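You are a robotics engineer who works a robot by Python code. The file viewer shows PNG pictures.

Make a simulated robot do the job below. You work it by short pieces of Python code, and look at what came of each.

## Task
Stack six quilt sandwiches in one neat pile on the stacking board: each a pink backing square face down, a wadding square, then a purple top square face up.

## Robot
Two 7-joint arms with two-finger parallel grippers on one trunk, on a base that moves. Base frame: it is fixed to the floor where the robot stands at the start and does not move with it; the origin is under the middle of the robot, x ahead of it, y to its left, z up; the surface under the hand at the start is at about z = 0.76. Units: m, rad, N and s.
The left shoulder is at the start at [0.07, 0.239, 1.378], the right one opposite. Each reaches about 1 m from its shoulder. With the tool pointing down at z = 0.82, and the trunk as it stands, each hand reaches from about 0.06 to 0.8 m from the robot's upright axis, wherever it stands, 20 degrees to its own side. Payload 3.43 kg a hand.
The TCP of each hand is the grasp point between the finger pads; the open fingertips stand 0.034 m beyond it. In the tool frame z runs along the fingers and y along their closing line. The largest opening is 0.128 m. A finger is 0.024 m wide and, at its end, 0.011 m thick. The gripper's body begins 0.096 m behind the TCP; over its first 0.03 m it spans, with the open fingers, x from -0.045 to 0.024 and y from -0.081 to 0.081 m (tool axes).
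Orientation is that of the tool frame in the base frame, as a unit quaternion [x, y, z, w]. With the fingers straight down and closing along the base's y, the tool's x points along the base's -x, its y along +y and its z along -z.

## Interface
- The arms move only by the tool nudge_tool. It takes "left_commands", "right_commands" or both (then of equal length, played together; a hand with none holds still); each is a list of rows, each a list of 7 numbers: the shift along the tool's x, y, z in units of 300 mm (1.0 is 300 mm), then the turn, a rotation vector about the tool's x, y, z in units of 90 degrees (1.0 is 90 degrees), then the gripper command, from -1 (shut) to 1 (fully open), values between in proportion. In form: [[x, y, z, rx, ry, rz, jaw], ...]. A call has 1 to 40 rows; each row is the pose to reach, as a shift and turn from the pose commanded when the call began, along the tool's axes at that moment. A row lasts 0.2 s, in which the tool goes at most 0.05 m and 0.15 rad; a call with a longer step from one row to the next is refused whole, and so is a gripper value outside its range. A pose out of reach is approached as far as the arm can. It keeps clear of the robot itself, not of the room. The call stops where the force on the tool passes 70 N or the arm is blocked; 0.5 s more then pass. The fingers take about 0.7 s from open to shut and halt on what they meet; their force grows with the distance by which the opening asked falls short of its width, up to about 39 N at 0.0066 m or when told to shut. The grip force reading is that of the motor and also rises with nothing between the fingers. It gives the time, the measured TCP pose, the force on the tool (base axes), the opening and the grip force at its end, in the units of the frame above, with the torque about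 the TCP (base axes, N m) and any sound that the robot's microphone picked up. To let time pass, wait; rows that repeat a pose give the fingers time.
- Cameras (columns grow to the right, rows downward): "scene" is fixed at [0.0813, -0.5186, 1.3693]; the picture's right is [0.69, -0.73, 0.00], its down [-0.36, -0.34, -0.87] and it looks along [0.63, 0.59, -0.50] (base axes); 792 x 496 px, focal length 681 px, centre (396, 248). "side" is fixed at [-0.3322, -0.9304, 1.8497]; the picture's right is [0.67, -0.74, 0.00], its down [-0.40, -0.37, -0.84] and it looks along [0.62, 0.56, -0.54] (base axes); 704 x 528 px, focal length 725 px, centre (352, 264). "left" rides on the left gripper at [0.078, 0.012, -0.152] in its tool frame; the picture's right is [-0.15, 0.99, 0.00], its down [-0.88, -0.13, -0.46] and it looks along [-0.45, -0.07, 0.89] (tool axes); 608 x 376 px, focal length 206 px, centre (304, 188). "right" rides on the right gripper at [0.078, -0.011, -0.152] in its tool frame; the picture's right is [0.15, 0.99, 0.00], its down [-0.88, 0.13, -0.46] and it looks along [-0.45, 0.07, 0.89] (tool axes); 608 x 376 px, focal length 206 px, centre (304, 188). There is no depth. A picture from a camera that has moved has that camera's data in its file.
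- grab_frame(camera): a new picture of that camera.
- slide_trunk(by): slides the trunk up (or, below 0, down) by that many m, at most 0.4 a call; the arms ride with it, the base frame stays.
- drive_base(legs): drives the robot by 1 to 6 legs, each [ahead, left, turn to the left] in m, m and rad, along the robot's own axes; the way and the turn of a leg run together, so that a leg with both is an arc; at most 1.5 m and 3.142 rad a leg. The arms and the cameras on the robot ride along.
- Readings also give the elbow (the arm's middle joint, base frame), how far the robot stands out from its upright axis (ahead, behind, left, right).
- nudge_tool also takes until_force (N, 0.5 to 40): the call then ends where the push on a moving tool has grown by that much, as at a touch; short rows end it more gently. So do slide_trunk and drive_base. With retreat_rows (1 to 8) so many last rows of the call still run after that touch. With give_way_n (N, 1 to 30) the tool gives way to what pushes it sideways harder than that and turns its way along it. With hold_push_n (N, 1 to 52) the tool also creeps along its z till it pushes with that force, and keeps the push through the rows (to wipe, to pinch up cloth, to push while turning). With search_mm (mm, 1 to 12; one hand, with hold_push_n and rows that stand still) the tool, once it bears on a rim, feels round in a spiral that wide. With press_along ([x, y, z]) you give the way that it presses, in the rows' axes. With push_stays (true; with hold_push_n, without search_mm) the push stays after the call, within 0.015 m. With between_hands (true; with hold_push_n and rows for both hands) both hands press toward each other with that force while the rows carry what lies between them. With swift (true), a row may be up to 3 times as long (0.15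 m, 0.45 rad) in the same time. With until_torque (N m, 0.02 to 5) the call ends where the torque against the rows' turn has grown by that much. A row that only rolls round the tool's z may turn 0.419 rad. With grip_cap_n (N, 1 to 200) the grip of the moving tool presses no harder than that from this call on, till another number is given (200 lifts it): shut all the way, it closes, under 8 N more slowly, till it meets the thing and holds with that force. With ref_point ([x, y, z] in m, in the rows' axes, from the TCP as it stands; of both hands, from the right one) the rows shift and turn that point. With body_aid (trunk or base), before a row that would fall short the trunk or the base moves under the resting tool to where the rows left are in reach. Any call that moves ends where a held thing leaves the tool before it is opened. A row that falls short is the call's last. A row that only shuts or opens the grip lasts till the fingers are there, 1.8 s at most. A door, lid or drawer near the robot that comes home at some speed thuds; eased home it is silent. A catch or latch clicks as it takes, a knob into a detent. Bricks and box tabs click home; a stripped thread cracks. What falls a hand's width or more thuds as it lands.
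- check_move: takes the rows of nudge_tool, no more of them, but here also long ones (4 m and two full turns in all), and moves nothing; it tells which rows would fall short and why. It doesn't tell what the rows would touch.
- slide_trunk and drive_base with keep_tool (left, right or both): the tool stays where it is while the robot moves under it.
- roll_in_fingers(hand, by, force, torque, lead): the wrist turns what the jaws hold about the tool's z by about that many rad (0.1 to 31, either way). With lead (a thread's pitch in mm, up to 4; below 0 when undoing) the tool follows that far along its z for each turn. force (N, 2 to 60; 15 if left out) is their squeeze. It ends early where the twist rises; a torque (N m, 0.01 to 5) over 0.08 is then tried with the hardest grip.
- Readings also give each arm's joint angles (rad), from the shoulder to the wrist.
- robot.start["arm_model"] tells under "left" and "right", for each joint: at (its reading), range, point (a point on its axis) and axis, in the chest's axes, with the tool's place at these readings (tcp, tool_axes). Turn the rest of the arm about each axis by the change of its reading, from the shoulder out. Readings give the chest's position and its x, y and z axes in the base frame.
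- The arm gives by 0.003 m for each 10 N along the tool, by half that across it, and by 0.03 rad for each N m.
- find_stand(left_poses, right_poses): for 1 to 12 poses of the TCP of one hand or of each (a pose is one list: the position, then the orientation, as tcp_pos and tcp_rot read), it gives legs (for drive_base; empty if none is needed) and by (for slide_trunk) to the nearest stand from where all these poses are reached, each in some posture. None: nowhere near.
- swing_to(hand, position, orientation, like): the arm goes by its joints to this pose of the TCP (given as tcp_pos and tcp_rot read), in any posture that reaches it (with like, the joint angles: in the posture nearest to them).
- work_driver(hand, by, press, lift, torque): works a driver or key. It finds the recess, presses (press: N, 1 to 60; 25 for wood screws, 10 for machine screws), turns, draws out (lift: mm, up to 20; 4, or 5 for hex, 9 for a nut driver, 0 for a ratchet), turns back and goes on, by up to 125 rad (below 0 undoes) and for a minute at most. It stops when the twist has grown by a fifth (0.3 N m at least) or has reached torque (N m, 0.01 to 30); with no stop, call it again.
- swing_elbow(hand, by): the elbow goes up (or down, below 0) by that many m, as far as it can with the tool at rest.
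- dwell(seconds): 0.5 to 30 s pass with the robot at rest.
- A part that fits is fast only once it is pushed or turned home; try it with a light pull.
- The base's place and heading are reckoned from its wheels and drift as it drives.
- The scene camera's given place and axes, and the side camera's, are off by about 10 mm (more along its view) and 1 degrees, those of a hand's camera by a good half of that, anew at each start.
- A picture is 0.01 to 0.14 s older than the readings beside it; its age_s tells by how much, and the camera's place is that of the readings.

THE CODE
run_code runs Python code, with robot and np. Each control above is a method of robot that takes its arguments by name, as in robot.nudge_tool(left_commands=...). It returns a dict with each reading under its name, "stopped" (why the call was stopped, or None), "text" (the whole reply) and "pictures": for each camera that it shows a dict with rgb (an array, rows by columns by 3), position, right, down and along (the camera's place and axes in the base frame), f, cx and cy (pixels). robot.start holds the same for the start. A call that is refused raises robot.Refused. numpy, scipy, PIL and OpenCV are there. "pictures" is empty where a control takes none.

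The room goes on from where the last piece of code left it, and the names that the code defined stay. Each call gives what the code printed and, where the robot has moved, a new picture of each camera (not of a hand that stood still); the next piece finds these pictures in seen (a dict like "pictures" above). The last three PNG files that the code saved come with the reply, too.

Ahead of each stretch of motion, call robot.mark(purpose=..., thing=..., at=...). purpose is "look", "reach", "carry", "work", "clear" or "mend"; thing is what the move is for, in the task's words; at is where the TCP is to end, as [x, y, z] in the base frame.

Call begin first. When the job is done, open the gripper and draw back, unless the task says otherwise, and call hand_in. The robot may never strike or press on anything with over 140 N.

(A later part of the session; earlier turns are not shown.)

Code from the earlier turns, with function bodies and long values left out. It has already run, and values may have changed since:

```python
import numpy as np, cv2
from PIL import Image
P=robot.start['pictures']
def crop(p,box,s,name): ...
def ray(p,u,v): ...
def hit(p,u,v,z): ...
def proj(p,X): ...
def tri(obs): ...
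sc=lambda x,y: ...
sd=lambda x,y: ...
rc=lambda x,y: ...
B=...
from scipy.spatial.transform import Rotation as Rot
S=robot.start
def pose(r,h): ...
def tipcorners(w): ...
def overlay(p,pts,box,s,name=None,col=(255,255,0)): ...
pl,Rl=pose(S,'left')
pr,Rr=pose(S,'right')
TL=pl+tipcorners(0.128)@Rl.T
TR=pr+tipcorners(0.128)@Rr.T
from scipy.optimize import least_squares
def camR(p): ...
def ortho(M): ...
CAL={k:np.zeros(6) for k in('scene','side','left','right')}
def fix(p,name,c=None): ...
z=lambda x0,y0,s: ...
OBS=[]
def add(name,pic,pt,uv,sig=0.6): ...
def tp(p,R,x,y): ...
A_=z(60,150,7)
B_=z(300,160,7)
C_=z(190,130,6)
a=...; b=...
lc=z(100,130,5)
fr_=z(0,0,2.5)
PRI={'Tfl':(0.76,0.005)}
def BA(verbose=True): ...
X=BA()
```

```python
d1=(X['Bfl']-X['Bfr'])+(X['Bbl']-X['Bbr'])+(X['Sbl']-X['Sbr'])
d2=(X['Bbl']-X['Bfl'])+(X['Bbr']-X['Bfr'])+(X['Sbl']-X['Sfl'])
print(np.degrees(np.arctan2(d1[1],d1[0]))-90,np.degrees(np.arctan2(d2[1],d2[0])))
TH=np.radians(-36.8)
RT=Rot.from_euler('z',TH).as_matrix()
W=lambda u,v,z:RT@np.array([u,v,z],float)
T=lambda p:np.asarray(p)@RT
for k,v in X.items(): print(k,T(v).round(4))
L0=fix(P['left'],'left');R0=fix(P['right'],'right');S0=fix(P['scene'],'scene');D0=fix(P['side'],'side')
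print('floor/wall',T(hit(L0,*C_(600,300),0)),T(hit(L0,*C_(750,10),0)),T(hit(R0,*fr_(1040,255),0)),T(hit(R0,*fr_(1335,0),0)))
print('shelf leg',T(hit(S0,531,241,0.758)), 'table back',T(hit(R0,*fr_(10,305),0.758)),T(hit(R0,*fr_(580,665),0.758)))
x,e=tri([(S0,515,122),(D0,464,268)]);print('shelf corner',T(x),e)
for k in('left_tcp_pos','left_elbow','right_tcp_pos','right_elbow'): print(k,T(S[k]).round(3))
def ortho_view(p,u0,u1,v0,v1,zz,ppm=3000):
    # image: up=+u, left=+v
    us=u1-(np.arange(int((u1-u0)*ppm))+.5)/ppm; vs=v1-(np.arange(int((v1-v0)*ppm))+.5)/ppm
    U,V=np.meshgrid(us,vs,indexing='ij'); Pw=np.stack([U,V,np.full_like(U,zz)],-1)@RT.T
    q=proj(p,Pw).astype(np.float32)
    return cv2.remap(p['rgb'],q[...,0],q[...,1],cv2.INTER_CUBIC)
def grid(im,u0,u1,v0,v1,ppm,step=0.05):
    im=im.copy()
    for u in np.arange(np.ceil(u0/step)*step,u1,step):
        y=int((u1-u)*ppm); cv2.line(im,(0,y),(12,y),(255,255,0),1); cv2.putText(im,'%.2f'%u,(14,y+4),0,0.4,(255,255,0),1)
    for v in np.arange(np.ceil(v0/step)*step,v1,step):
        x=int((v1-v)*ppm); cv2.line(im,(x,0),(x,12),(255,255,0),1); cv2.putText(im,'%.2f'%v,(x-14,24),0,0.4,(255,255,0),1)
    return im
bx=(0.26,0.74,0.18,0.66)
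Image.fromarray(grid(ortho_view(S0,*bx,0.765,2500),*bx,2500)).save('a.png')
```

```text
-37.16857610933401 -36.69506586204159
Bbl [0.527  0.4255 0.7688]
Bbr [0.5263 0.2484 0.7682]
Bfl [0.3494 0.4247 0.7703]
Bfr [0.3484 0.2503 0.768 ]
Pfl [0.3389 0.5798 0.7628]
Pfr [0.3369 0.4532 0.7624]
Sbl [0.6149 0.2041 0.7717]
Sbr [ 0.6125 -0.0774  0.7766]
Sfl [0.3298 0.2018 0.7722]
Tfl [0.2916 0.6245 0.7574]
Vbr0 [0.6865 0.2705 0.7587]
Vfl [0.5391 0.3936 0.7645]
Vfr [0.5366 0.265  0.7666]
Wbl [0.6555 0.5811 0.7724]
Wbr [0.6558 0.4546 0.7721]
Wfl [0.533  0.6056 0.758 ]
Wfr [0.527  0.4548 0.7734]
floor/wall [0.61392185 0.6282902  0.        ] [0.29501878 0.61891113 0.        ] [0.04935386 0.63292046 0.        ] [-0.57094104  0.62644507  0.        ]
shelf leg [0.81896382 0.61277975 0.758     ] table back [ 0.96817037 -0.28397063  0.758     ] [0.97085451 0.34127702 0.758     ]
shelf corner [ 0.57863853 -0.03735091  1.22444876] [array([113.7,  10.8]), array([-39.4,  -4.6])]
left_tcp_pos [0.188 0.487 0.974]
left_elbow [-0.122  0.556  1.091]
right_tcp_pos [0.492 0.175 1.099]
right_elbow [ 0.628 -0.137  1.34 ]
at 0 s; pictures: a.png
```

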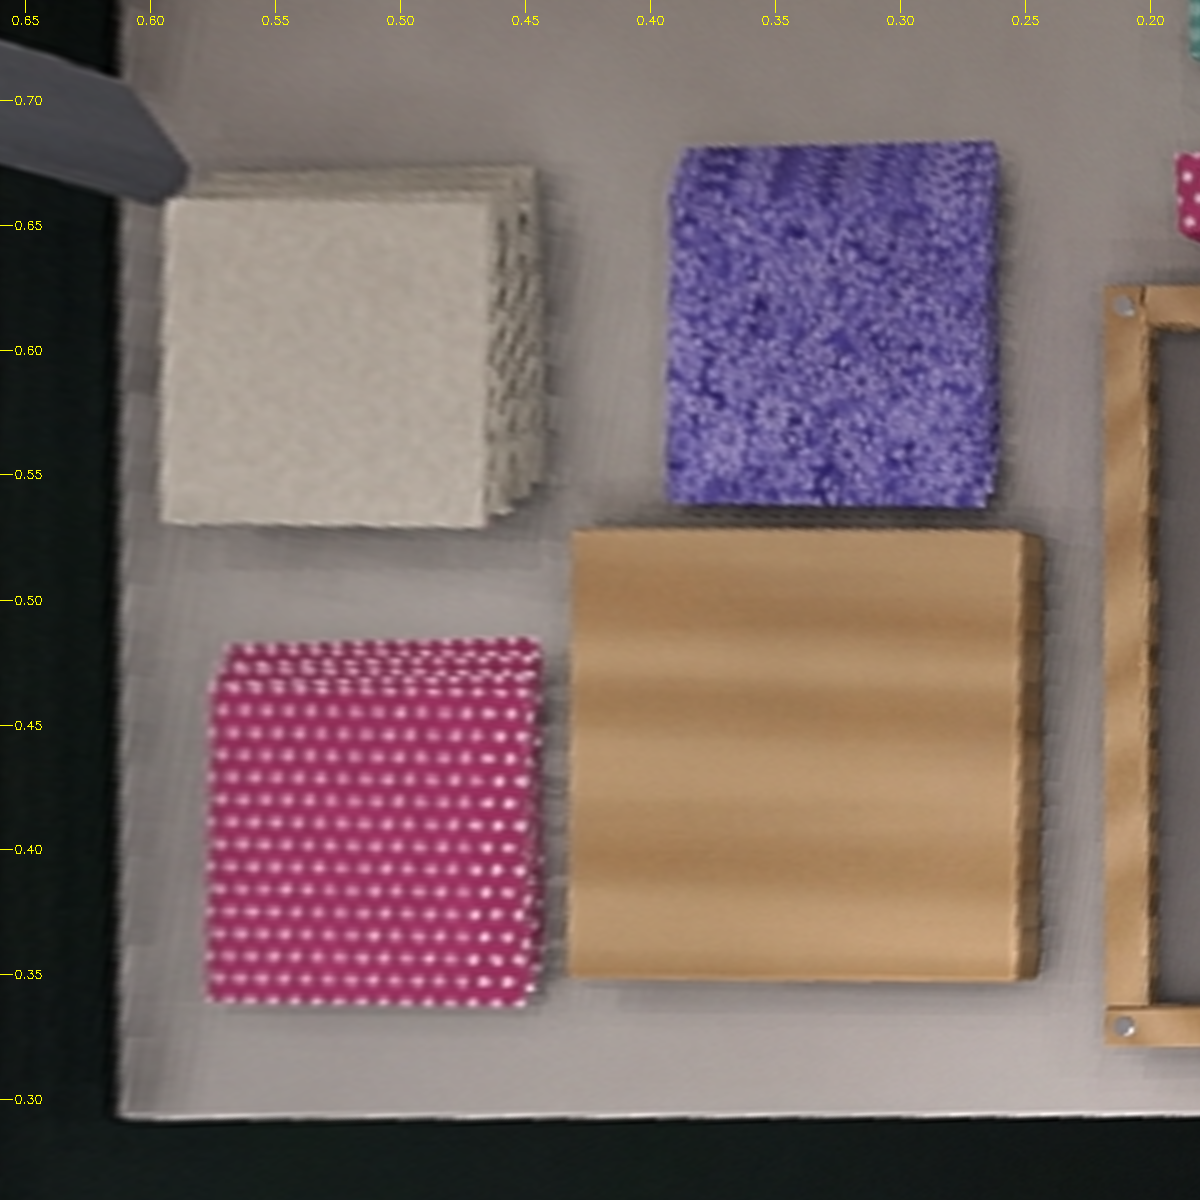

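```python
def vz_line(p,u,v):
    d=T(ray(p,u,v)); o=T(p['position']); return o[1:],d[1:]/np.linalg.norm(d[1:])
def tri2(ls):
    A=np.zeros((2,2));b=np.zeros(2)
    for o,d in ls:
        M=np.eye(2)-np.outer(d,d);A+=M;b+=M@o
    x=np.linalg.solve(A,b); return x,[round(float(np.cross(d,x-o)),4) for o,d in ls]
# top edge of rail (against pale wall)
print(tri2([vz_line(S0,*B_(700,1204-770)),vz_line(S0,*A_(300,652)),vz_line(L0,*C_(1220,220)),vz_line(L0,*C_(930,595)),vz_line(R0,*fr_(1300,470))]))
# lower dashed edge of the rail
print(tri2([vz_line(S0,*B_(700,1289-770)),vz_line(L0,*C_(1000,430)),vz_line(R0,*fr_(1300,446))]))
# shelf front edge: line along v -> use (u,z)
def uz_line(p,u,v):
    d=T(ray(p,u,v)); o=T(p['position']); d=d[[0,2]]; return o[[0,2]],d/np.linalg.norm(d)
print('shelf',tri2([uz_line(S0,517,124),uz_line(S0,740,365),uz_line(D0,560,440),uz_line(R0,*fr_(150,432))]))
crop(P['side'],(400,100,704,528),3,'a.png')
crop(P['left'],(0,0,608,376),2.5,'b.png')
for h in('left','right'):
    m=S['arm_model'][h]; print(h,[T(np.array(p)+S['chest position']).round(3) for p in m['point']])
```

```text
(array([0.64080515, 0.80725232]), [0.0033, -0.0028, 0.0007, -0.0004, -0.0007])
(array([0.64084901, 0.78167893]), [0.0017, 0.001, -0.0026])
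shelf (array([0.77295148, 0.96565595]), [-0.006, -0.0018, 0.0019, 0.0059])
left [array([-0.041,  0.172,  1.378]), array([-0.087,  0.233,  1.378]), array([-0.107,  0.327,  1.293]), array([-0.122,  0.553,  1.094]), array([-0.013,  0.547,  1.121]), array([0.186, 0.484, 1.215]), array([0.187, 0.484, 1.16 ])]
right [array([ 0.154, -0.089,  1.378]), array([ 0.2  , -0.15 ,  1.378]), array([ 0.328, -0.156,  1.367]), array([ 0.628, -0.136,  1.341]), array([ 0.603, -0.027,  1.338]), array([0.489, 0.172, 1.338]), array([0.489, 0.172, 1.283])]
at 0 s; pictures: a.png, b.png
```

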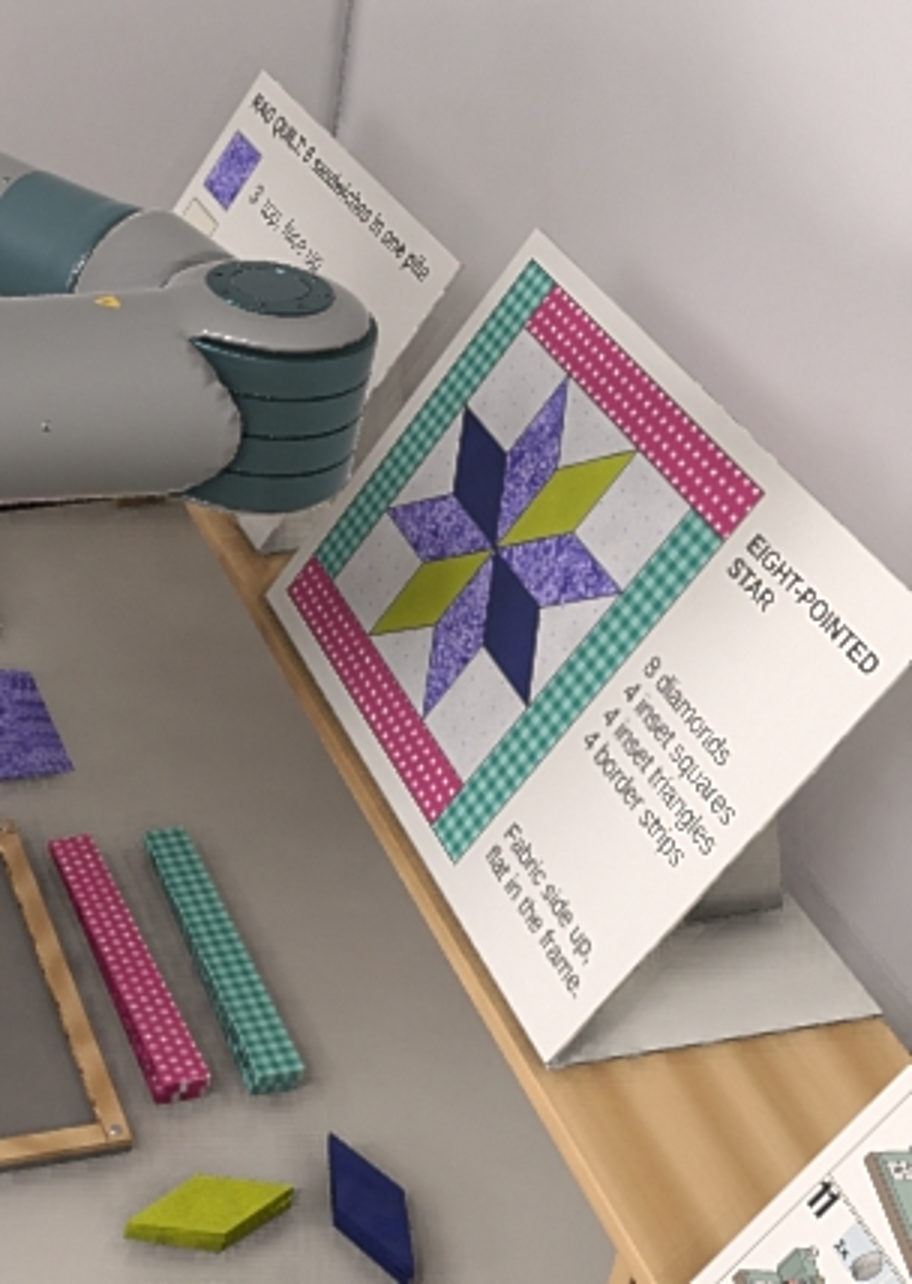

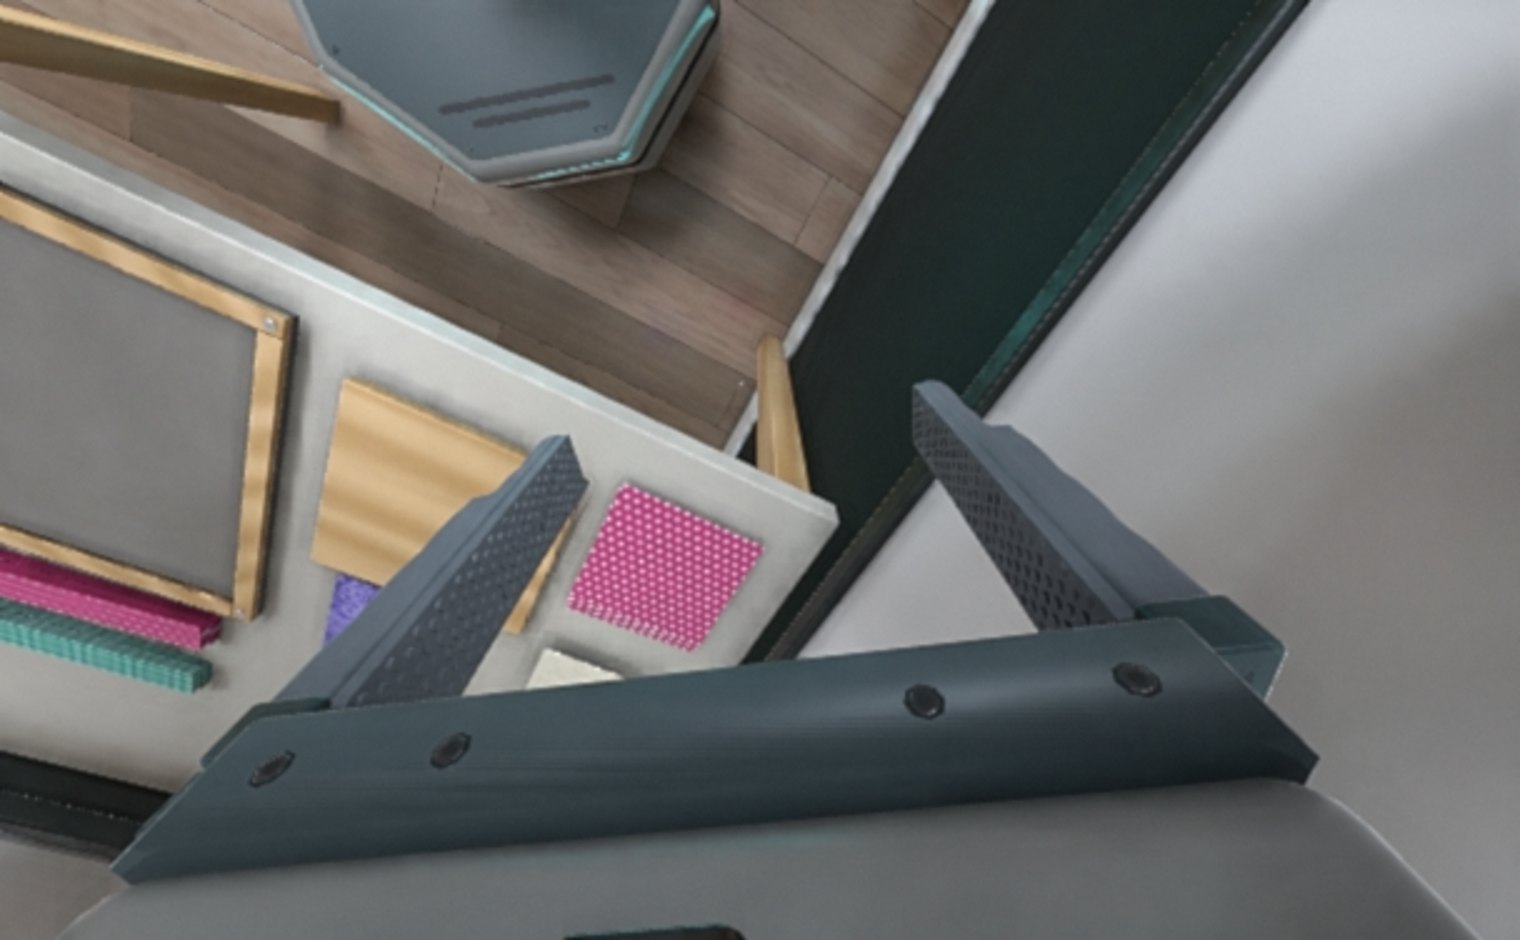

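```python
print('leg foot',T(hit(L0,*fr_(338,120),0)),T(hit(L0,*fr_(338,100),0)))
for zz in(0.05,0.15,0.25,0.3):
    print(zz,[ (hit(L0,*fr_(*q),zz)[:2].round(3), round(float(np.linalg.norm(hit(L0,*fr_(*q),zz)[:2])),3)) for q in((322,68),(478,180),(640,168),(718,10))])
def toolR(yaw_x_deg=270,tilt_y=0,tilt_x=0):
    # tool pointing down, tool x at table-frame angle yaw_x_deg
    a=np.radians(yaw_x_deg); x=np.array([np.cos(a),np.sin(a),0]); zz=np.array([0,0,-1.]); y=np.cross(zz,x)
    return RT@np.stack([x,y,zz],1)@Rot.from_euler('xy',[tilt_x,tilt_y],degrees=True).as_matrix()
def P7(p,R): return list(map(float,p))+list(map(float,Rot.from_matrix(R).as_quat()))
ps=[P7(W(u,v,zz),toolR()) for u,v,zz in((0.35,0.52,0.795),(0.55,0.52,0.795),(0.65,0.52,0.795),(0.55,0.33,0.795),(0.37,0.337,0.8),(0.5,0.337,0.8),(0.35,0.52,0.95))]
r=robot.find_stand(right_poses=ps); print(r['text'])
```

```text
leg foot [ 0.35663576 -0.280472    0.        ] [ 0.32525687 -0.28470545  0.        ]
0.05 [(array([ 0.058, -0.394]), 0.398), (array([ 0.25 , -0.203]), 0.322), (array([0.275, 0.092]), 0.29), (array([0.081, 0.27 ]), 0.282)]
0.15 [(array([ 0.086, -0.33 ]), 0.341), (array([ 0.261, -0.156]), 0.304), (array([0.283, 0.111]), 0.304), (array([0.108, 0.273]), 0.293)]
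0.25 [(array([ 0.115, -0.265]), 0.289), (array([ 0.272, -0.109]), 0.293), (array([0.292, 0.13 ]), 0.319), (array([0.134, 0.275]), 0.306)]
0.3 [(array([ 0.13 , -0.233]), 0.267), (array([ 0.277, -0.086]), 0.29), (array([0.296, 0.139]), 0.327), (array([0.148, 0.276]), 0.313)]
legs: [[0.225, 0.075, 0.0]]
by: -0.1
at 0 s; pictures: scene, side
```

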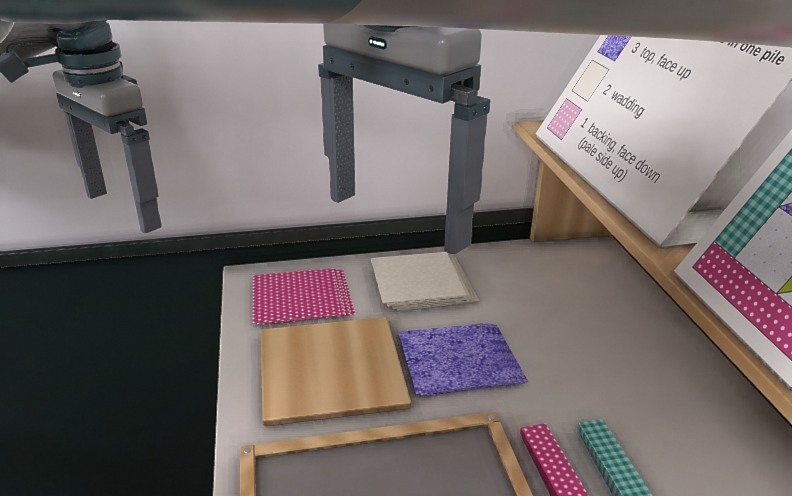

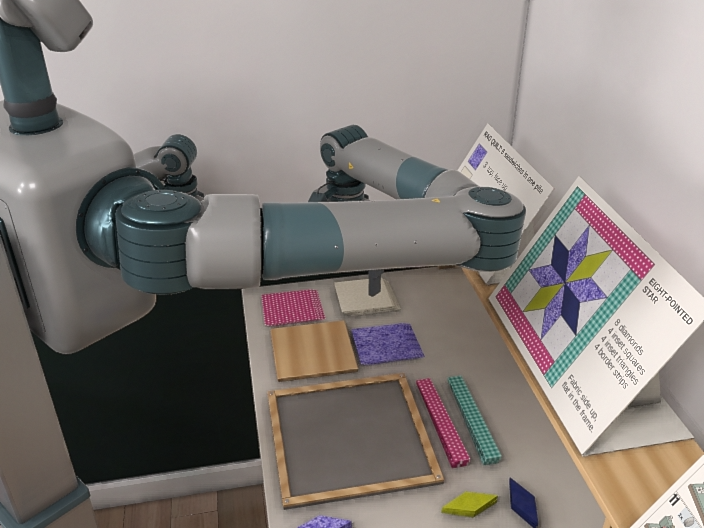

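```python
robot.mark(purpose="reach",thing="pink backing square",at=[float(a) for a in W(0.367,0.415,1.099)])
r=robot.drive_base(legs=[[0.03,-0.04,0.58]])
print(r['text']); print(r['pictures'].keys())
for k in('left_tcp_pos','left_elbow','right_tcp_pos','right_elbow'): print(k,T(r[k]).round(3))
LAST=r
```

```text
time_s: 2.0
left_tcp_pos: [0.252, 0.4468, 0.9749]
left_tcp_rot: [-0.293, 0.956, -0.001, 0.0]
left_force: [0.6, 0.7, -0.6]
left_torque: [0.0, 0.01, 0.0]
left_width: 0.1283
left_gripper_force: 0.1
left_joint angles: [0.436, 0.745, -0.597, 2.225, 0.956, -1.99, 0.946]
left_elbow: [-0.0586, 0.5308, 1.095]
right_tcp_pos: [0.5374, 0.1218, 1.0998]
right_tcp_rot: [-0.293, 0.956, -0.001, -0.001]
right_force: [-0.1, 0.7, 0.1]
right_torque: [-0.02, 0.02, 0.01]
right_width: 0.1278
right_gripper_force: 0.1
right_joint angles: [1.463, 0.682, -1.555, 2.131, -1.67, 1.571, -1.693]
right_elbow: [0.6605, -0.1947, 1.3389]
trunk travel left (down, up): [-0.858, 0.082]
robot x, y, heading: [0.0426, -0.0272, 0.593]
stands out: [0.544, 0.299, 0.601, 0.552]
chest position: [0.0424, -0.0269, 1.3783]
chest axes: [[0.8286, 0.5598, -0.0032], [-0.5598, 0.8286, -0.0003], [0.0025, 0.002, 1.0]]
dict_keys([])
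left_tcp_pos [-0.066  0.509  0.975]
left_elbow [-0.365  0.39   1.095]
right_tcp_pos [0.357 0.419 1.1  ]
right_elbow [0.646 0.24  1.339]
at 2 s; pictures: scene, right, left, side
```

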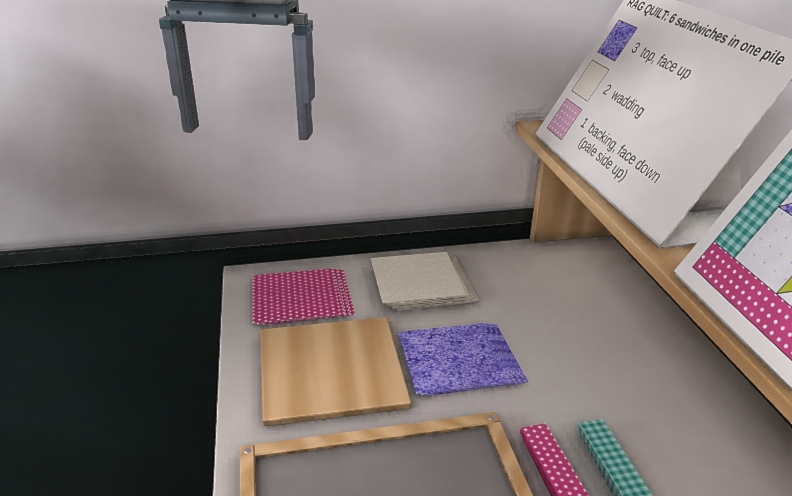

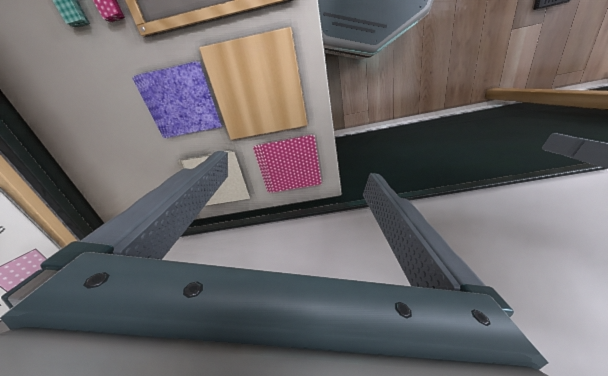

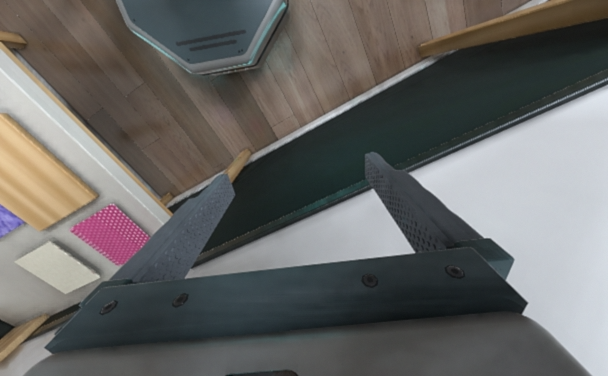

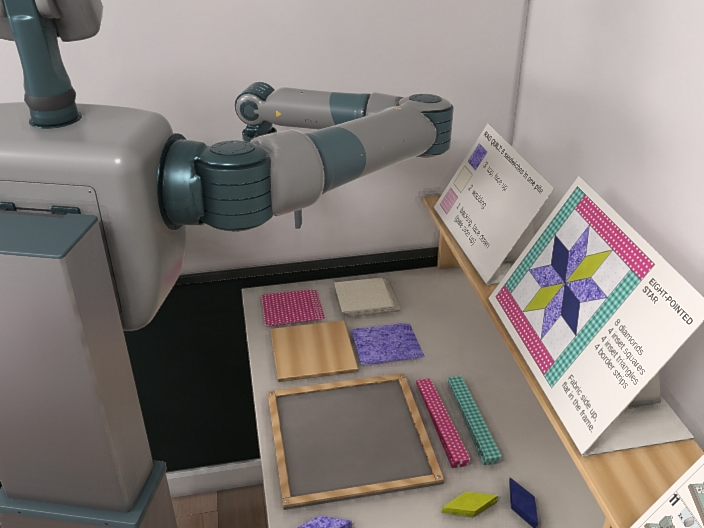

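```python
from scipy.interpolate import PchipInterpolator
from scipy.spatial.transform import Slerp
PICS={'1':dict(seen)}; READ={'1':LAST}
H='right'
CMD={'p':pose(LAST,H)[0],'R':pose(LAST,H)[1],'w':0.128}
jaw=lambda w:float(np.clip(w/0.128*2-1,-1,1))
def tcp_of(tip,R): return W(*tip)-0.034*R[:,2]
def row(p,R,w):
    return [float(a) for a in CMD['R'].T@(p-CMD['p'])/0.3]+[float(a) for a in Rot.from_matrix(CMD['R'].T@R).as_rotvec()/(np.pi/2)]+[jaw(w)]
def plan(wps,v=0.2,om=0.6,nmin=2,ease=True):
    # wps: (tip in table frame, R, width); smooth path from the commanded pose
    tips=[T(CMD['p']+0.034*CMD['R'][:,2])]+[np.array(w[0],float) for w in wps]
    Rs=[CMD['R']]+[w[1] for w in wps]; ws=[CMD['w']]+[w[2] for w in wps]
    rv=[Rot.from_matrix(CMD['R'].T@R).as_rotvec() for R in Rs]
    s=[0]
    for i in range(1,len(tips)):
        s.append(s[-1]+max(np.linalg.norm(tips[i]-tips[i-1])/v,np.linalg.norm(rv[i]-rv[i-1])/om,0.02))
    f=PchipInterpolator(s,np.hstack([tips,rv,np.array(ws)[:,None]]))
    n=max(nmin,int(np.ceil(s[-1]/0.2)))
    while True:
        t=np.arange(1,n+1)/n
        if ease: t=0.6*t+0.4*(0.5-0.5*np.cos(np.pi*t))
        out=[]
        for q in f(t*s[-1]):
            R=CMD['R']@Rot.from_rotvec(q[3:6]).as_matrix(); out.append((tcp_of(q[:3],R),R,q[6]))
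        seq=[(CMD['p'],CMD['R'],0)]+out
        if all(np.linalg.norm(a[0]-b[0])<min(0.048,v*0.26) and Rot.from_matrix(a[1].T@b[1]).magnitude()<0.145 for a,b in zip(seq,seq[1:])): return out
        n+=1
def tipnow(r=None):
    p,R=pose(r or LAST,H); return T(p+0.034*R[:,2])
def brief(r):
    p,R=pose(r,H); ex=[l for l in r['text'].split('\n') if not l.startswith(('left_','right_','time_s','trunk','robot x','stands','chest'))]
    print('t',r['time_s'],'tip',tipnow(r).round(4),'F',T(r[H+'_force']).round(1),'w',r[H+'_width'],'g',r[H+'_gripper_force'],'elb',T(r[H+'_elbow']).round(2),'chz',r['chest position'][2],'stop',r['stopped'],ex)
def run(seq,resync=False,quiet=False,**kw):
    global LAST
    r=robot.nudge_tool(**{H+'_commands':[row(*q) for q in seq]},**kw); LAST=r
    CMD['w']=seq[-1][2]
    if r['stopped'] or resync: CMD['p'],CMD['R']=pose(r,H)
    else: CMD['p'],CMD['R']=seq[-1][0],seq[-1][1]
    if not quiet: brief(r)
    return r
def check(seq):
    r=robot.check_move(**{H+'_commands':[row(*q) for q in seq]}); return r['text']
def mark(purpose,thing,tip,R=None):
    R=CMD['R'] if R is None else R
    robot.mark(purpose=purpose,thing=thing,at=[round(float(a),4) for a in tcp_of(tip,R)])
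RD=toolR(270)
seq=plan([((0.362,0.515,0.81),RD,0.05)])
print(len(seq),check(seq))
mark('reach','pink backing square',(0.362,0.515,0.81),RD)
r=run(seq); print(r['text'],r['pictures'].keys())
```

```text
7 every row is in reach
t 4.5 tip [0.3616 0.5154 0.8095] F [ 0.3 -0.7  0.2] w 0.0502 g 0.1 elb [0.57 0.28 1.21] chz 1.3783 stop None ["right joints allow a turn about the tool's z of: [5.934, -0.698]"]
time_s: 4.5
left_tcp_pos: [0.2517, 0.4481, 0.9757]
left_tcp_rot: [-0.292, 0.956, -0.001, 0.0]
left_force: [0.4, 0.8, -0.4]
left_torque: [-0.01, 0.02, -0.01]
left_width: 0.1283
left_gripper_force: 0.1
left_joint angles: [0.438, 0.745, -0.597, 2.225, 0.956, -1.99, 0.946]
left_elbow: [-0.0559, 0.5309, 1.0927]
right_tcp_pos: [0.5983, 0.1962, 0.8435]
right_tcp_rot: [-0.446, 0.895, -0.001, -0.001]
right_force: [-0.2, -0.7, 0.2]
right_torque: [0.01, -0.02, 0.03]
right_width: 0.0502
right_gripper_force: 0.1
right_joint angles: [1.143, 0.456, -1.721, 1.51, -1.958, 1.225, -2.32]
right_elbow: [0.6236, -0.1171, 1.2088]
right joints allow a turn about the tool's z of: [5.934, -0.698]
trunk travel left (down, up): [-0.858, 0.082]
robot x, y, heading: [0.0427, -0.0272, 0.593]
stands out: [0.642, 0.299, 0.602, 0.475]
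chest position: [0.0439, -0.0262, 1.3783]
chest axes: [[0.829, 0.5592, -0.0038], [-0.5592, 0.829, -0.0006], [0.0028, 0.0026, 1.0]] dict_keys([])
at 5 s; pictures: scene, right, side
```

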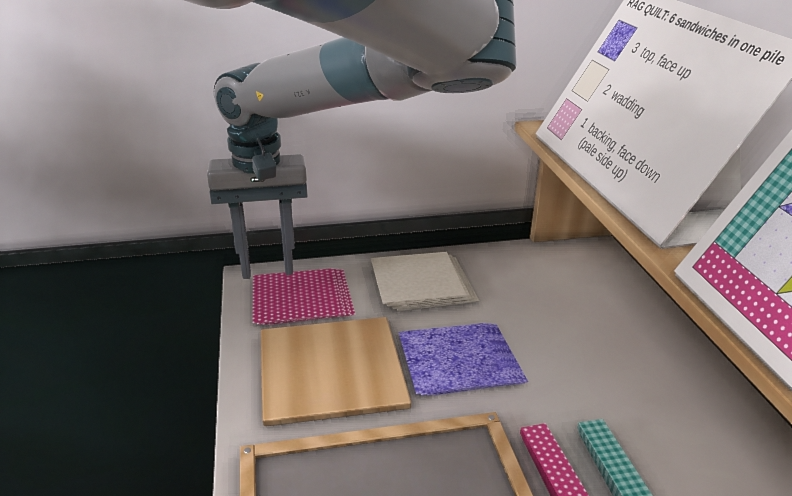

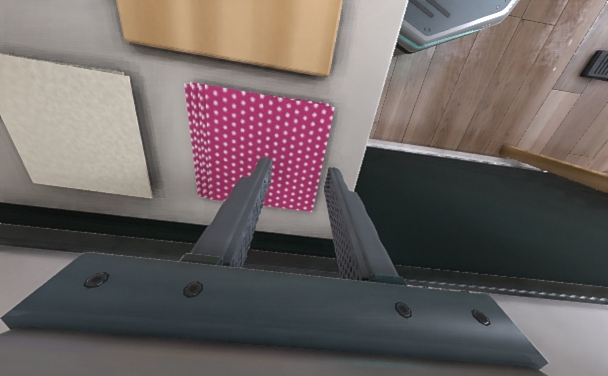

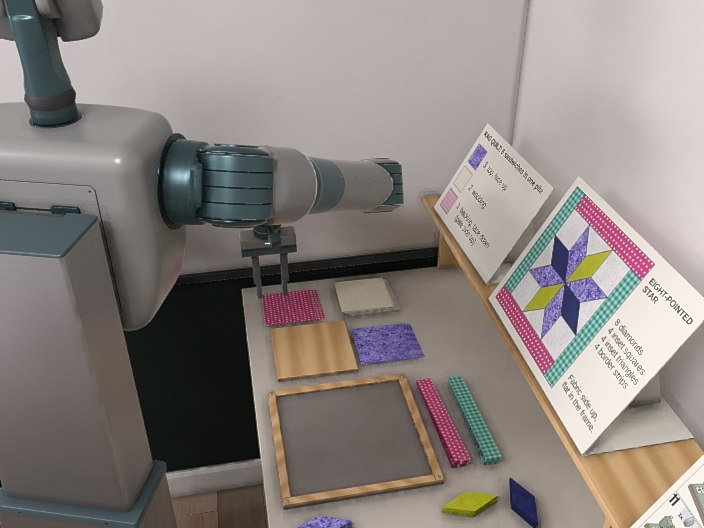

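```python
PICS['2']=dict(seen); READ['2']=LAST
crop(seen['right'],(100,30,380,230),5,'a.png')
crop(PICS['1']['right'],(120,10,360,220),5,'b.png')
a=overlay(seen['scene'],[],(210,230,370,335),7)
b=overlay(PICS['1']['scene'],[],(165,90,325,150),7)
Image.fromarray(np.vstack([a,b])).save('c.png')
```

```text
at 5 s; pictures: a.png, b.png, c.png
```

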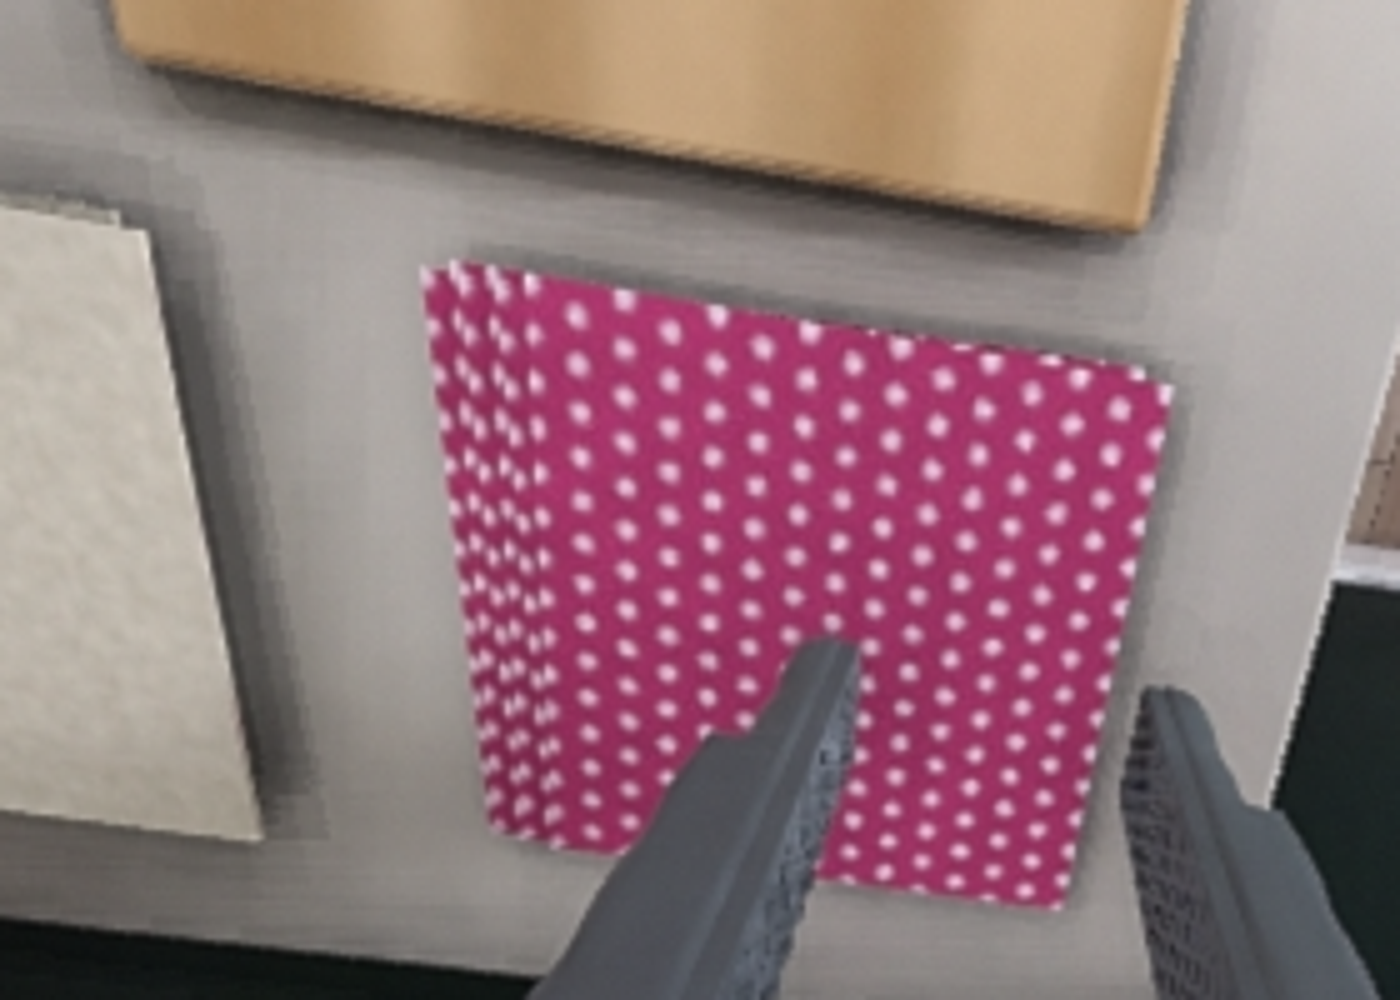

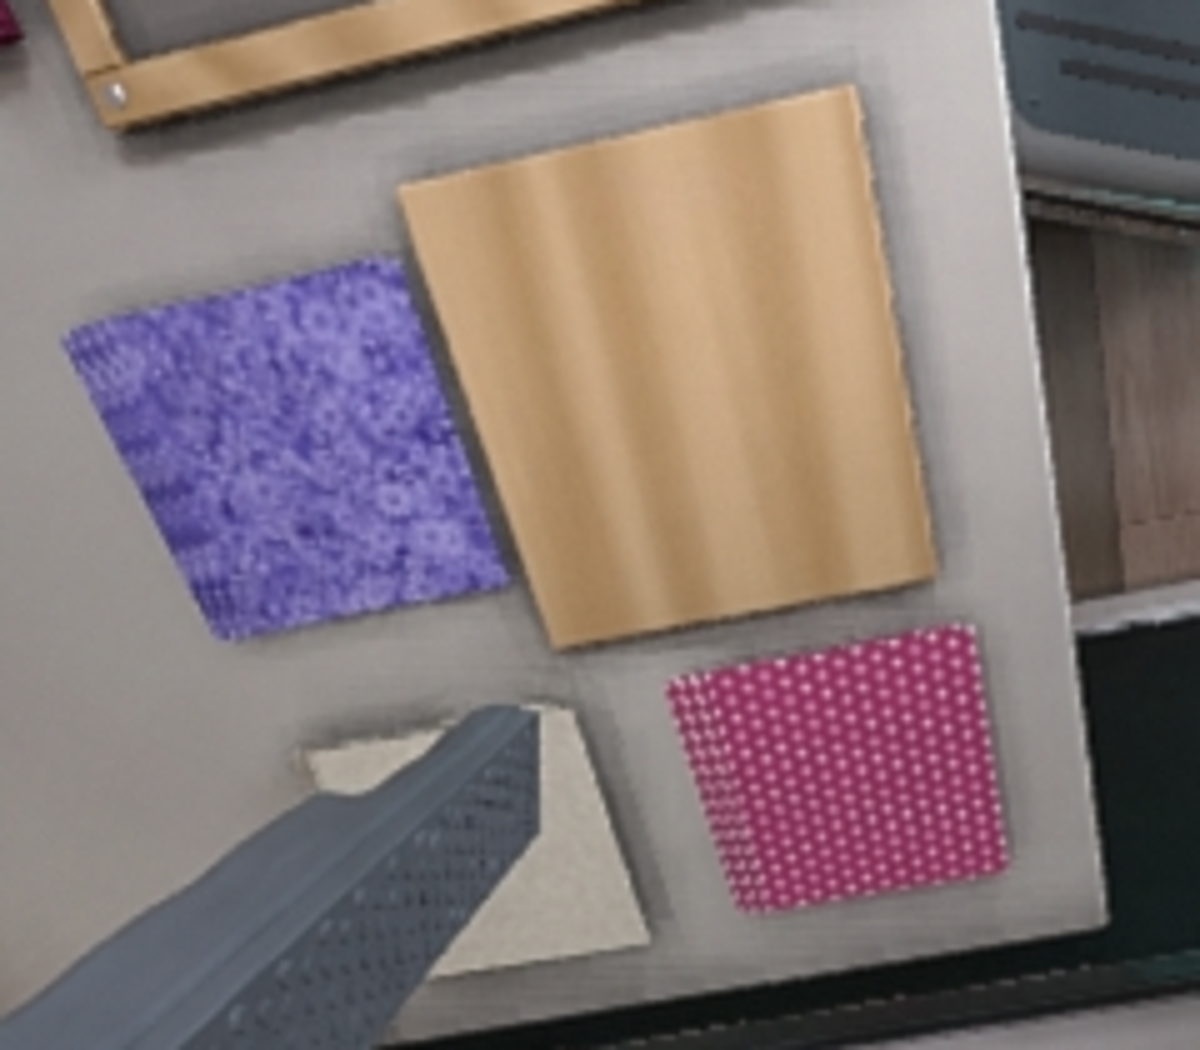

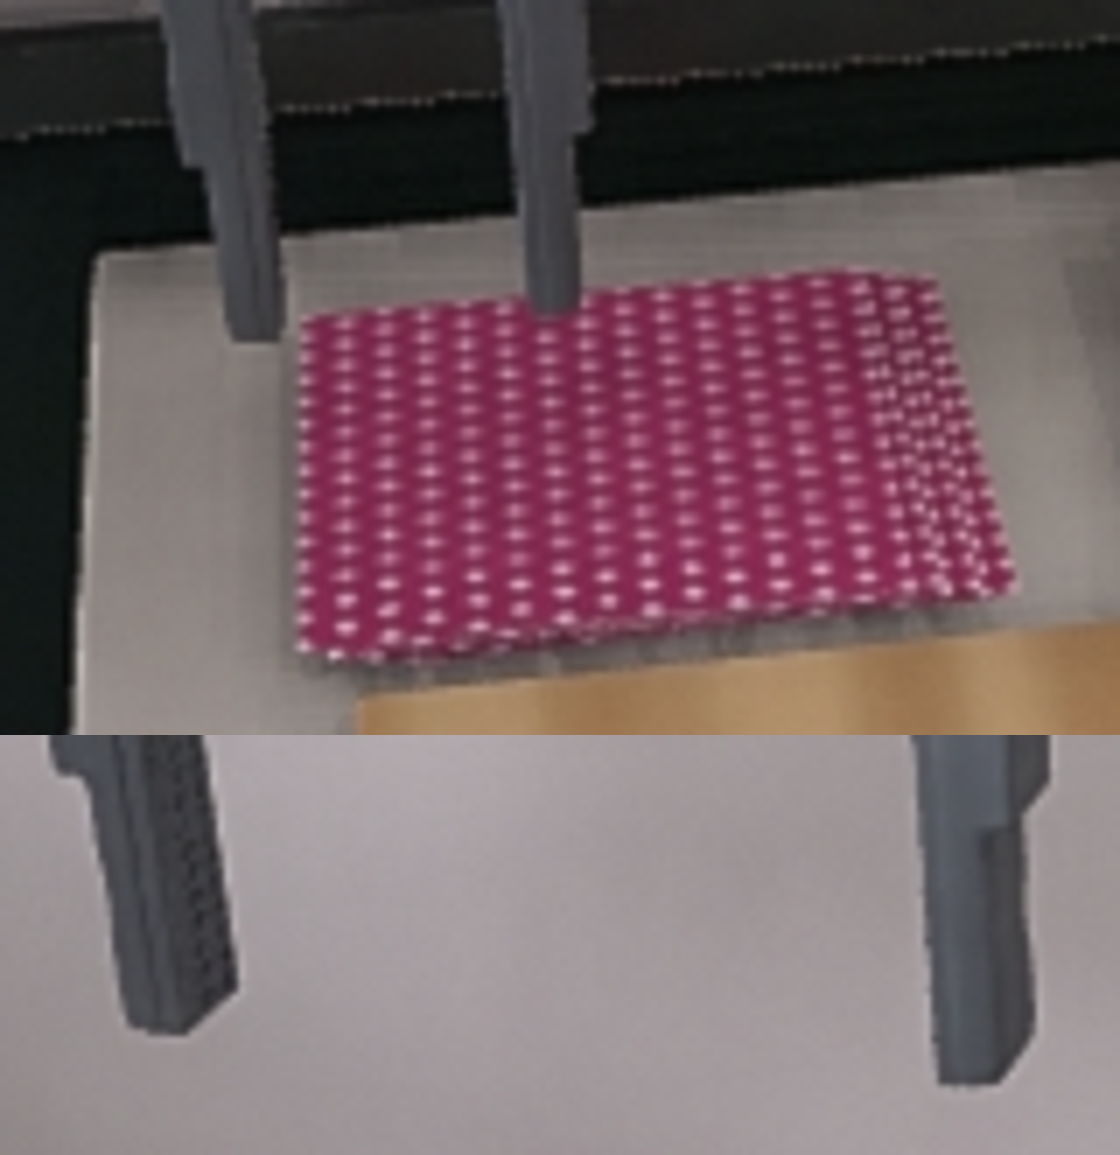

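```python
NOLD=len(OBS)
OBS[:]=[o for o in OBS if not(isinstance(o[2],str) and o[2]=='Wfl' and o[0]=='side')]; NOLD=len(OBS)
p2,R2=pose(READ['2'],'right');p1,R1=pose(READ['1'],'right')
c2=z(100,30,5);c1=z(120,10,5)
for k,uv in dict(Pfr=(1174,385),Pfl=(1062,909),Wfr=(148,231),Wfl=(263,840)).items(): add('right',PICS['2']['right'],k,c2(*uv),0.4)
add('right',PICS['2']['right'],'Bfl',c2(1146,226),1.5)
for x,y,uv in((.012,-.0251,(858,642)),(.012,.0251,(1147,689)),(-.012,.0251,(1121,795))): add('right',PICS['2']['right'],tp(p2,R2,x,y),c2(*uv))
for k,uv in dict(Bfr=(856,85),Bbr=(398,187),Bbl=(557,648),Bfl=(936,574),Sbl=(116,94),Pfr=(975,626),Pfl=(1009,868),Wfr=(574,708),Wfl=(651,942),Wbr=(311,755),Tfl=(1108,920),Vbr0=(62,342),Vfl=(512,581)).items(): add('right',PICS['1']['right'],k,c1(*uv),0.5)
s2=z(210,230,7);s1=z(165,90,7)
add('scene',PICS['2']['scene'],tp(p2,R2,.012,.0251),s2(281,341));add('scene',PICS['2']['scene'],tp(p2,R2,.012,-.0251),s2(530,315))
add('scene',PICS['1']['scene'],tp(p1,R1,.012,.064),s1(189,299));add('scene',PICS['1']['scene'],tp(p1,R1,-.012,.064),s1(238,256));add('scene',PICS['1']['scene'],tp(p1,R1,.012,-.064),s1(939,348))
DR=np.zeros(3)
def BA(verbose=True):
    global DR
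    ids=sorted({o[2] for o in OBS if isinstance(o[2],str)})
    X0=[]
    for i in ids:
        o=[o for o in OBS if isinstance(o[2],str) and o[2]==i][0]; X0.append(hit(fix(o[1],o[0]),o[3],o[4],0.77))
    names=list(CAL); x0=np.concatenate([CAL[n] for n in names]+[DR]+X0)
    def res(x):
        c={n:x[6*i:6*i+6] for i,n in enumerate(names)}; X=dict(zip(ids,x[27:].reshape(-1,3))); r=[]
        Rd=Rot.from_euler('z',x[26]).as_matrix(); td=np.array([x[24],x[25],0])
        for j,(n,p,pt,u,v,s) in enumerate(OBS):
            Q=X[pt] if isinstance(pt,str) else pt
            if j<NOLD:
                if n in('left','right') and isinstance(pt,str): Q=Rd.T@(Q-td)
                elif n in('scene','side') and not isinstance(pt,str): Q=Rd@Q+td
            r+=list((proj(fix(p,n,c[n]),Q)-[u,v])/s)
        for n in names:
            k=1 if n in('scene','side') else .6
            r+=list(c[n]/(k*np.array([.01,.01,.015,.017,.017,.017])))
        r+=list(x[24:27]/[.005,.005,.01])
        for i,(zz,s) in PRI.items(): r.append((X[i][2]-zz)/s)
        return np.array(r)
    s=least_squares(res,x0,loss='soft_l1',f_scale=2,x_scale=0.001)
    for i,n in enumerate(names): CAL[n]=s.x[6*i:6*i+6]
    DR=s.x[24:27]
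    X=dict(zip(ids,s.x[27:].reshape(-1,3)))
    if verbose:
        r=res(s.x)
        for j,o in enumerate(OBS):
            e=r[2*j:2*j+2]*o[5]
            if np.linalg.norm(e)>1: print('res',j,o[0],o[2],e.round(1))
        for n in names: print(n,(CAL[n][:3]*1000).round(1),np.degrees(CAL[n][3:]).round(2))
        print('drift',DR)
    return X
X=BA()
for k,v in X.items(): print(k,T(v).round(4))
bx=(0.30,0.56,0.40,0.62)
Image.fromarray(grid(ortho_view(fix(PICS['2']['right'],'right'),*bx,X['Pfr'][2],4500),*bx,4500,0.01)).save('a.png')
```

```text
res 4 scene [ 0.51095976 -0.09079221  1.06484803] [ 1.3 -0.1]
res 5 scene [ 0.48670411 -0.21874365  1.06515224] [-1.1  0.3]
res 10 right [ 0.48670411 -0.21874365  1.06515224] [ 0.1 -1.4]
res 11 right [ 0.51070401 -0.2187917   1.06510429] [-0.1  2.3]
res 12 right [ 0.48695985 -0.09074416  1.06489598] [-0.7 -1.3]
res 13 right [ 0.51095976 -0.09079221  1.06484803] [-1.2 -0.3]
res 48 side Wbr [-1.2  0.2]
res 72 right [0.61108327 0.17141441 0.80955486] [2.3 0.5]
res 74 right [0.58545566 0.22080321 0.80944541] [-0.2  1.1]
res 91 scene [0.51143248 0.18144791 1.06568527] [ 0.5 -1.1]
res 92 scene [0.56327734 0.06198219 1.065915  ] [-1.4  0. ]
scene [ 9.3  2.1 16.8] [-0.69  1.   -0.17]
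side [3.8 3.6 1.1] [-0.27 -0.58 -0.06]
left [ 7.3 -5.2  7.4] [-0.4   0.05  0.07]
right [ 2.7 -3.6 12.6] [-0.2   0.56 -0.24]
drift [7.89465334e-05 1.80254097e-03 4.91875451e-03]
Bbl [0.5254 0.4317 0.7678]
Bbr [0.5252 0.2528 0.7682]
Bfl [0.3473 0.43   0.769 ]
Bfr [0.3469 0.2535 0.7678]
Pfl [0.3364 0.5835 0.7631]
Pfr [0.335  0.4567 0.7623]
Sbl [0.6141 0.2091 0.7712]
Sbr [ 0.612  -0.0734  0.7761]
Sfl [0.3281 0.206  0.7708]
Tfl [0.2887 0.6269 0.758 ]
Vbr0 [0.6863 0.2767 0.758 ]
Vfl [0.5375 0.4002 0.7629]
Vfr [0.5353 0.2698 0.7662]
Wbl [0.6526 0.5841 0.775 ]
Wbr [0.6538 0.4584 0.7741]
Wfl [0.5266 0.5854 0.7742]
Wfr [0.5243 0.4583 0.7741]
at 5 s; pictures: a.png
```

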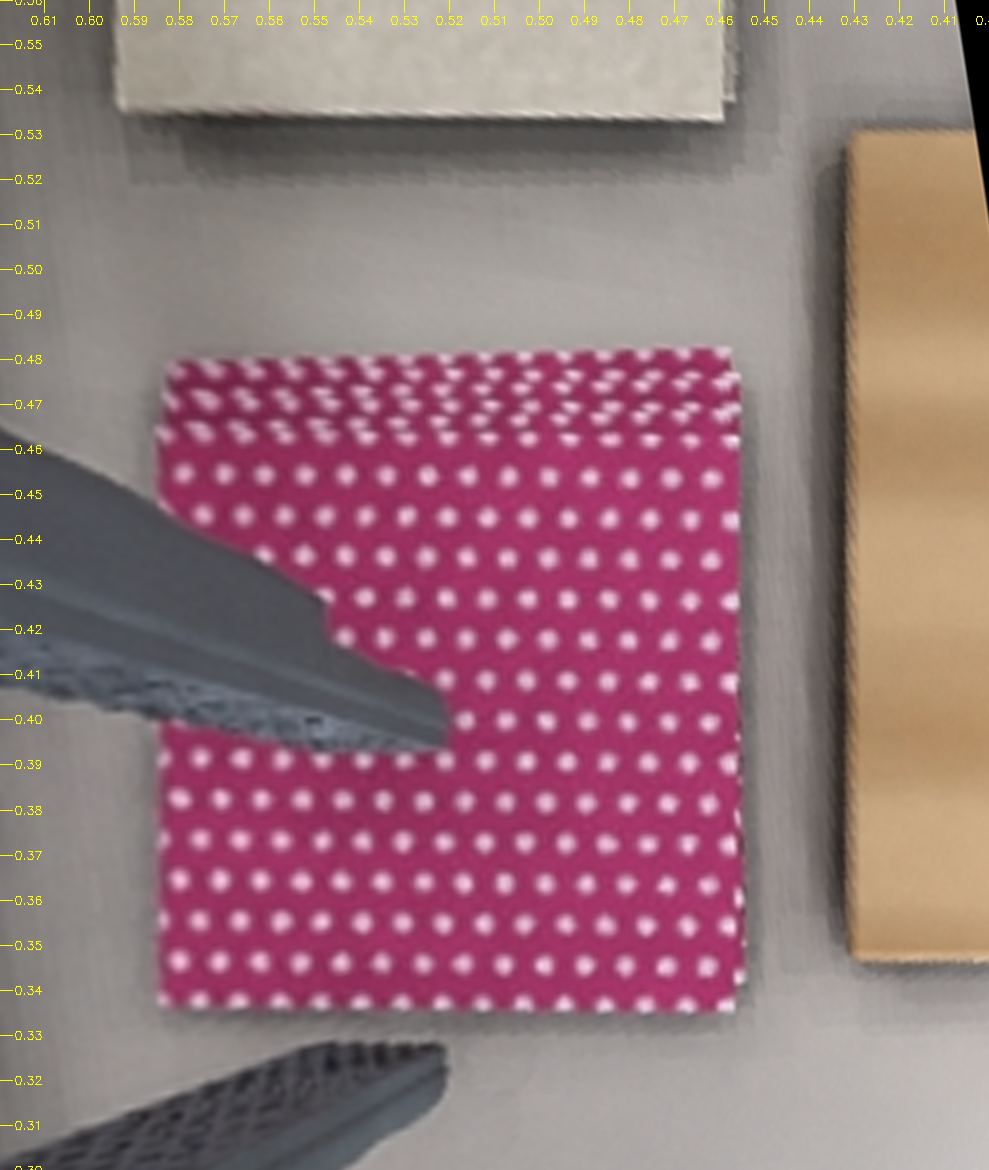

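```python
mark('reach','pink backing square',(0.360,0.520,0.762))
r=run(plan([((0.360,0.520,0.769),RD,0.032)],v=0.1))
seq=[(tcp_of((0.360,0.520,0.769-0.0008*i),RD),RD,0.032) for i in range(1,17)]
r=run(seq,until_force=2.0)
```

```text
t 5.6 tip [0.36   0.5193 0.7705] F [0.2 0.4 1.2] w 0.032 g 0.0 elb [0.55 0.28 1.18] chz 1.3784 stop None ["right joints allow a turn about the tool's z of: [5.934, -0.698]"]
t 7.8 tip [0.3603 0.5206 0.7653] F [-1.5  0.6  1.7] w 0.0317 g 0.0 elb [0.55 0.28 1.18] chz 1.3783 stop stopped in row 8 (right hand): the force on the tool changed by as much as was asked; the commanded pose now lies on the row's line, as far along as the tool got ["right joints allow a turn about the tool's z of: [5.934, -0.698]", "stopped in row 8 (right hand): the force on the tool changed by as much as was asked; the commanded pose now lies on the row's line, as far along as the tool got"]
at 8 s; pictures: scene, right, side
```

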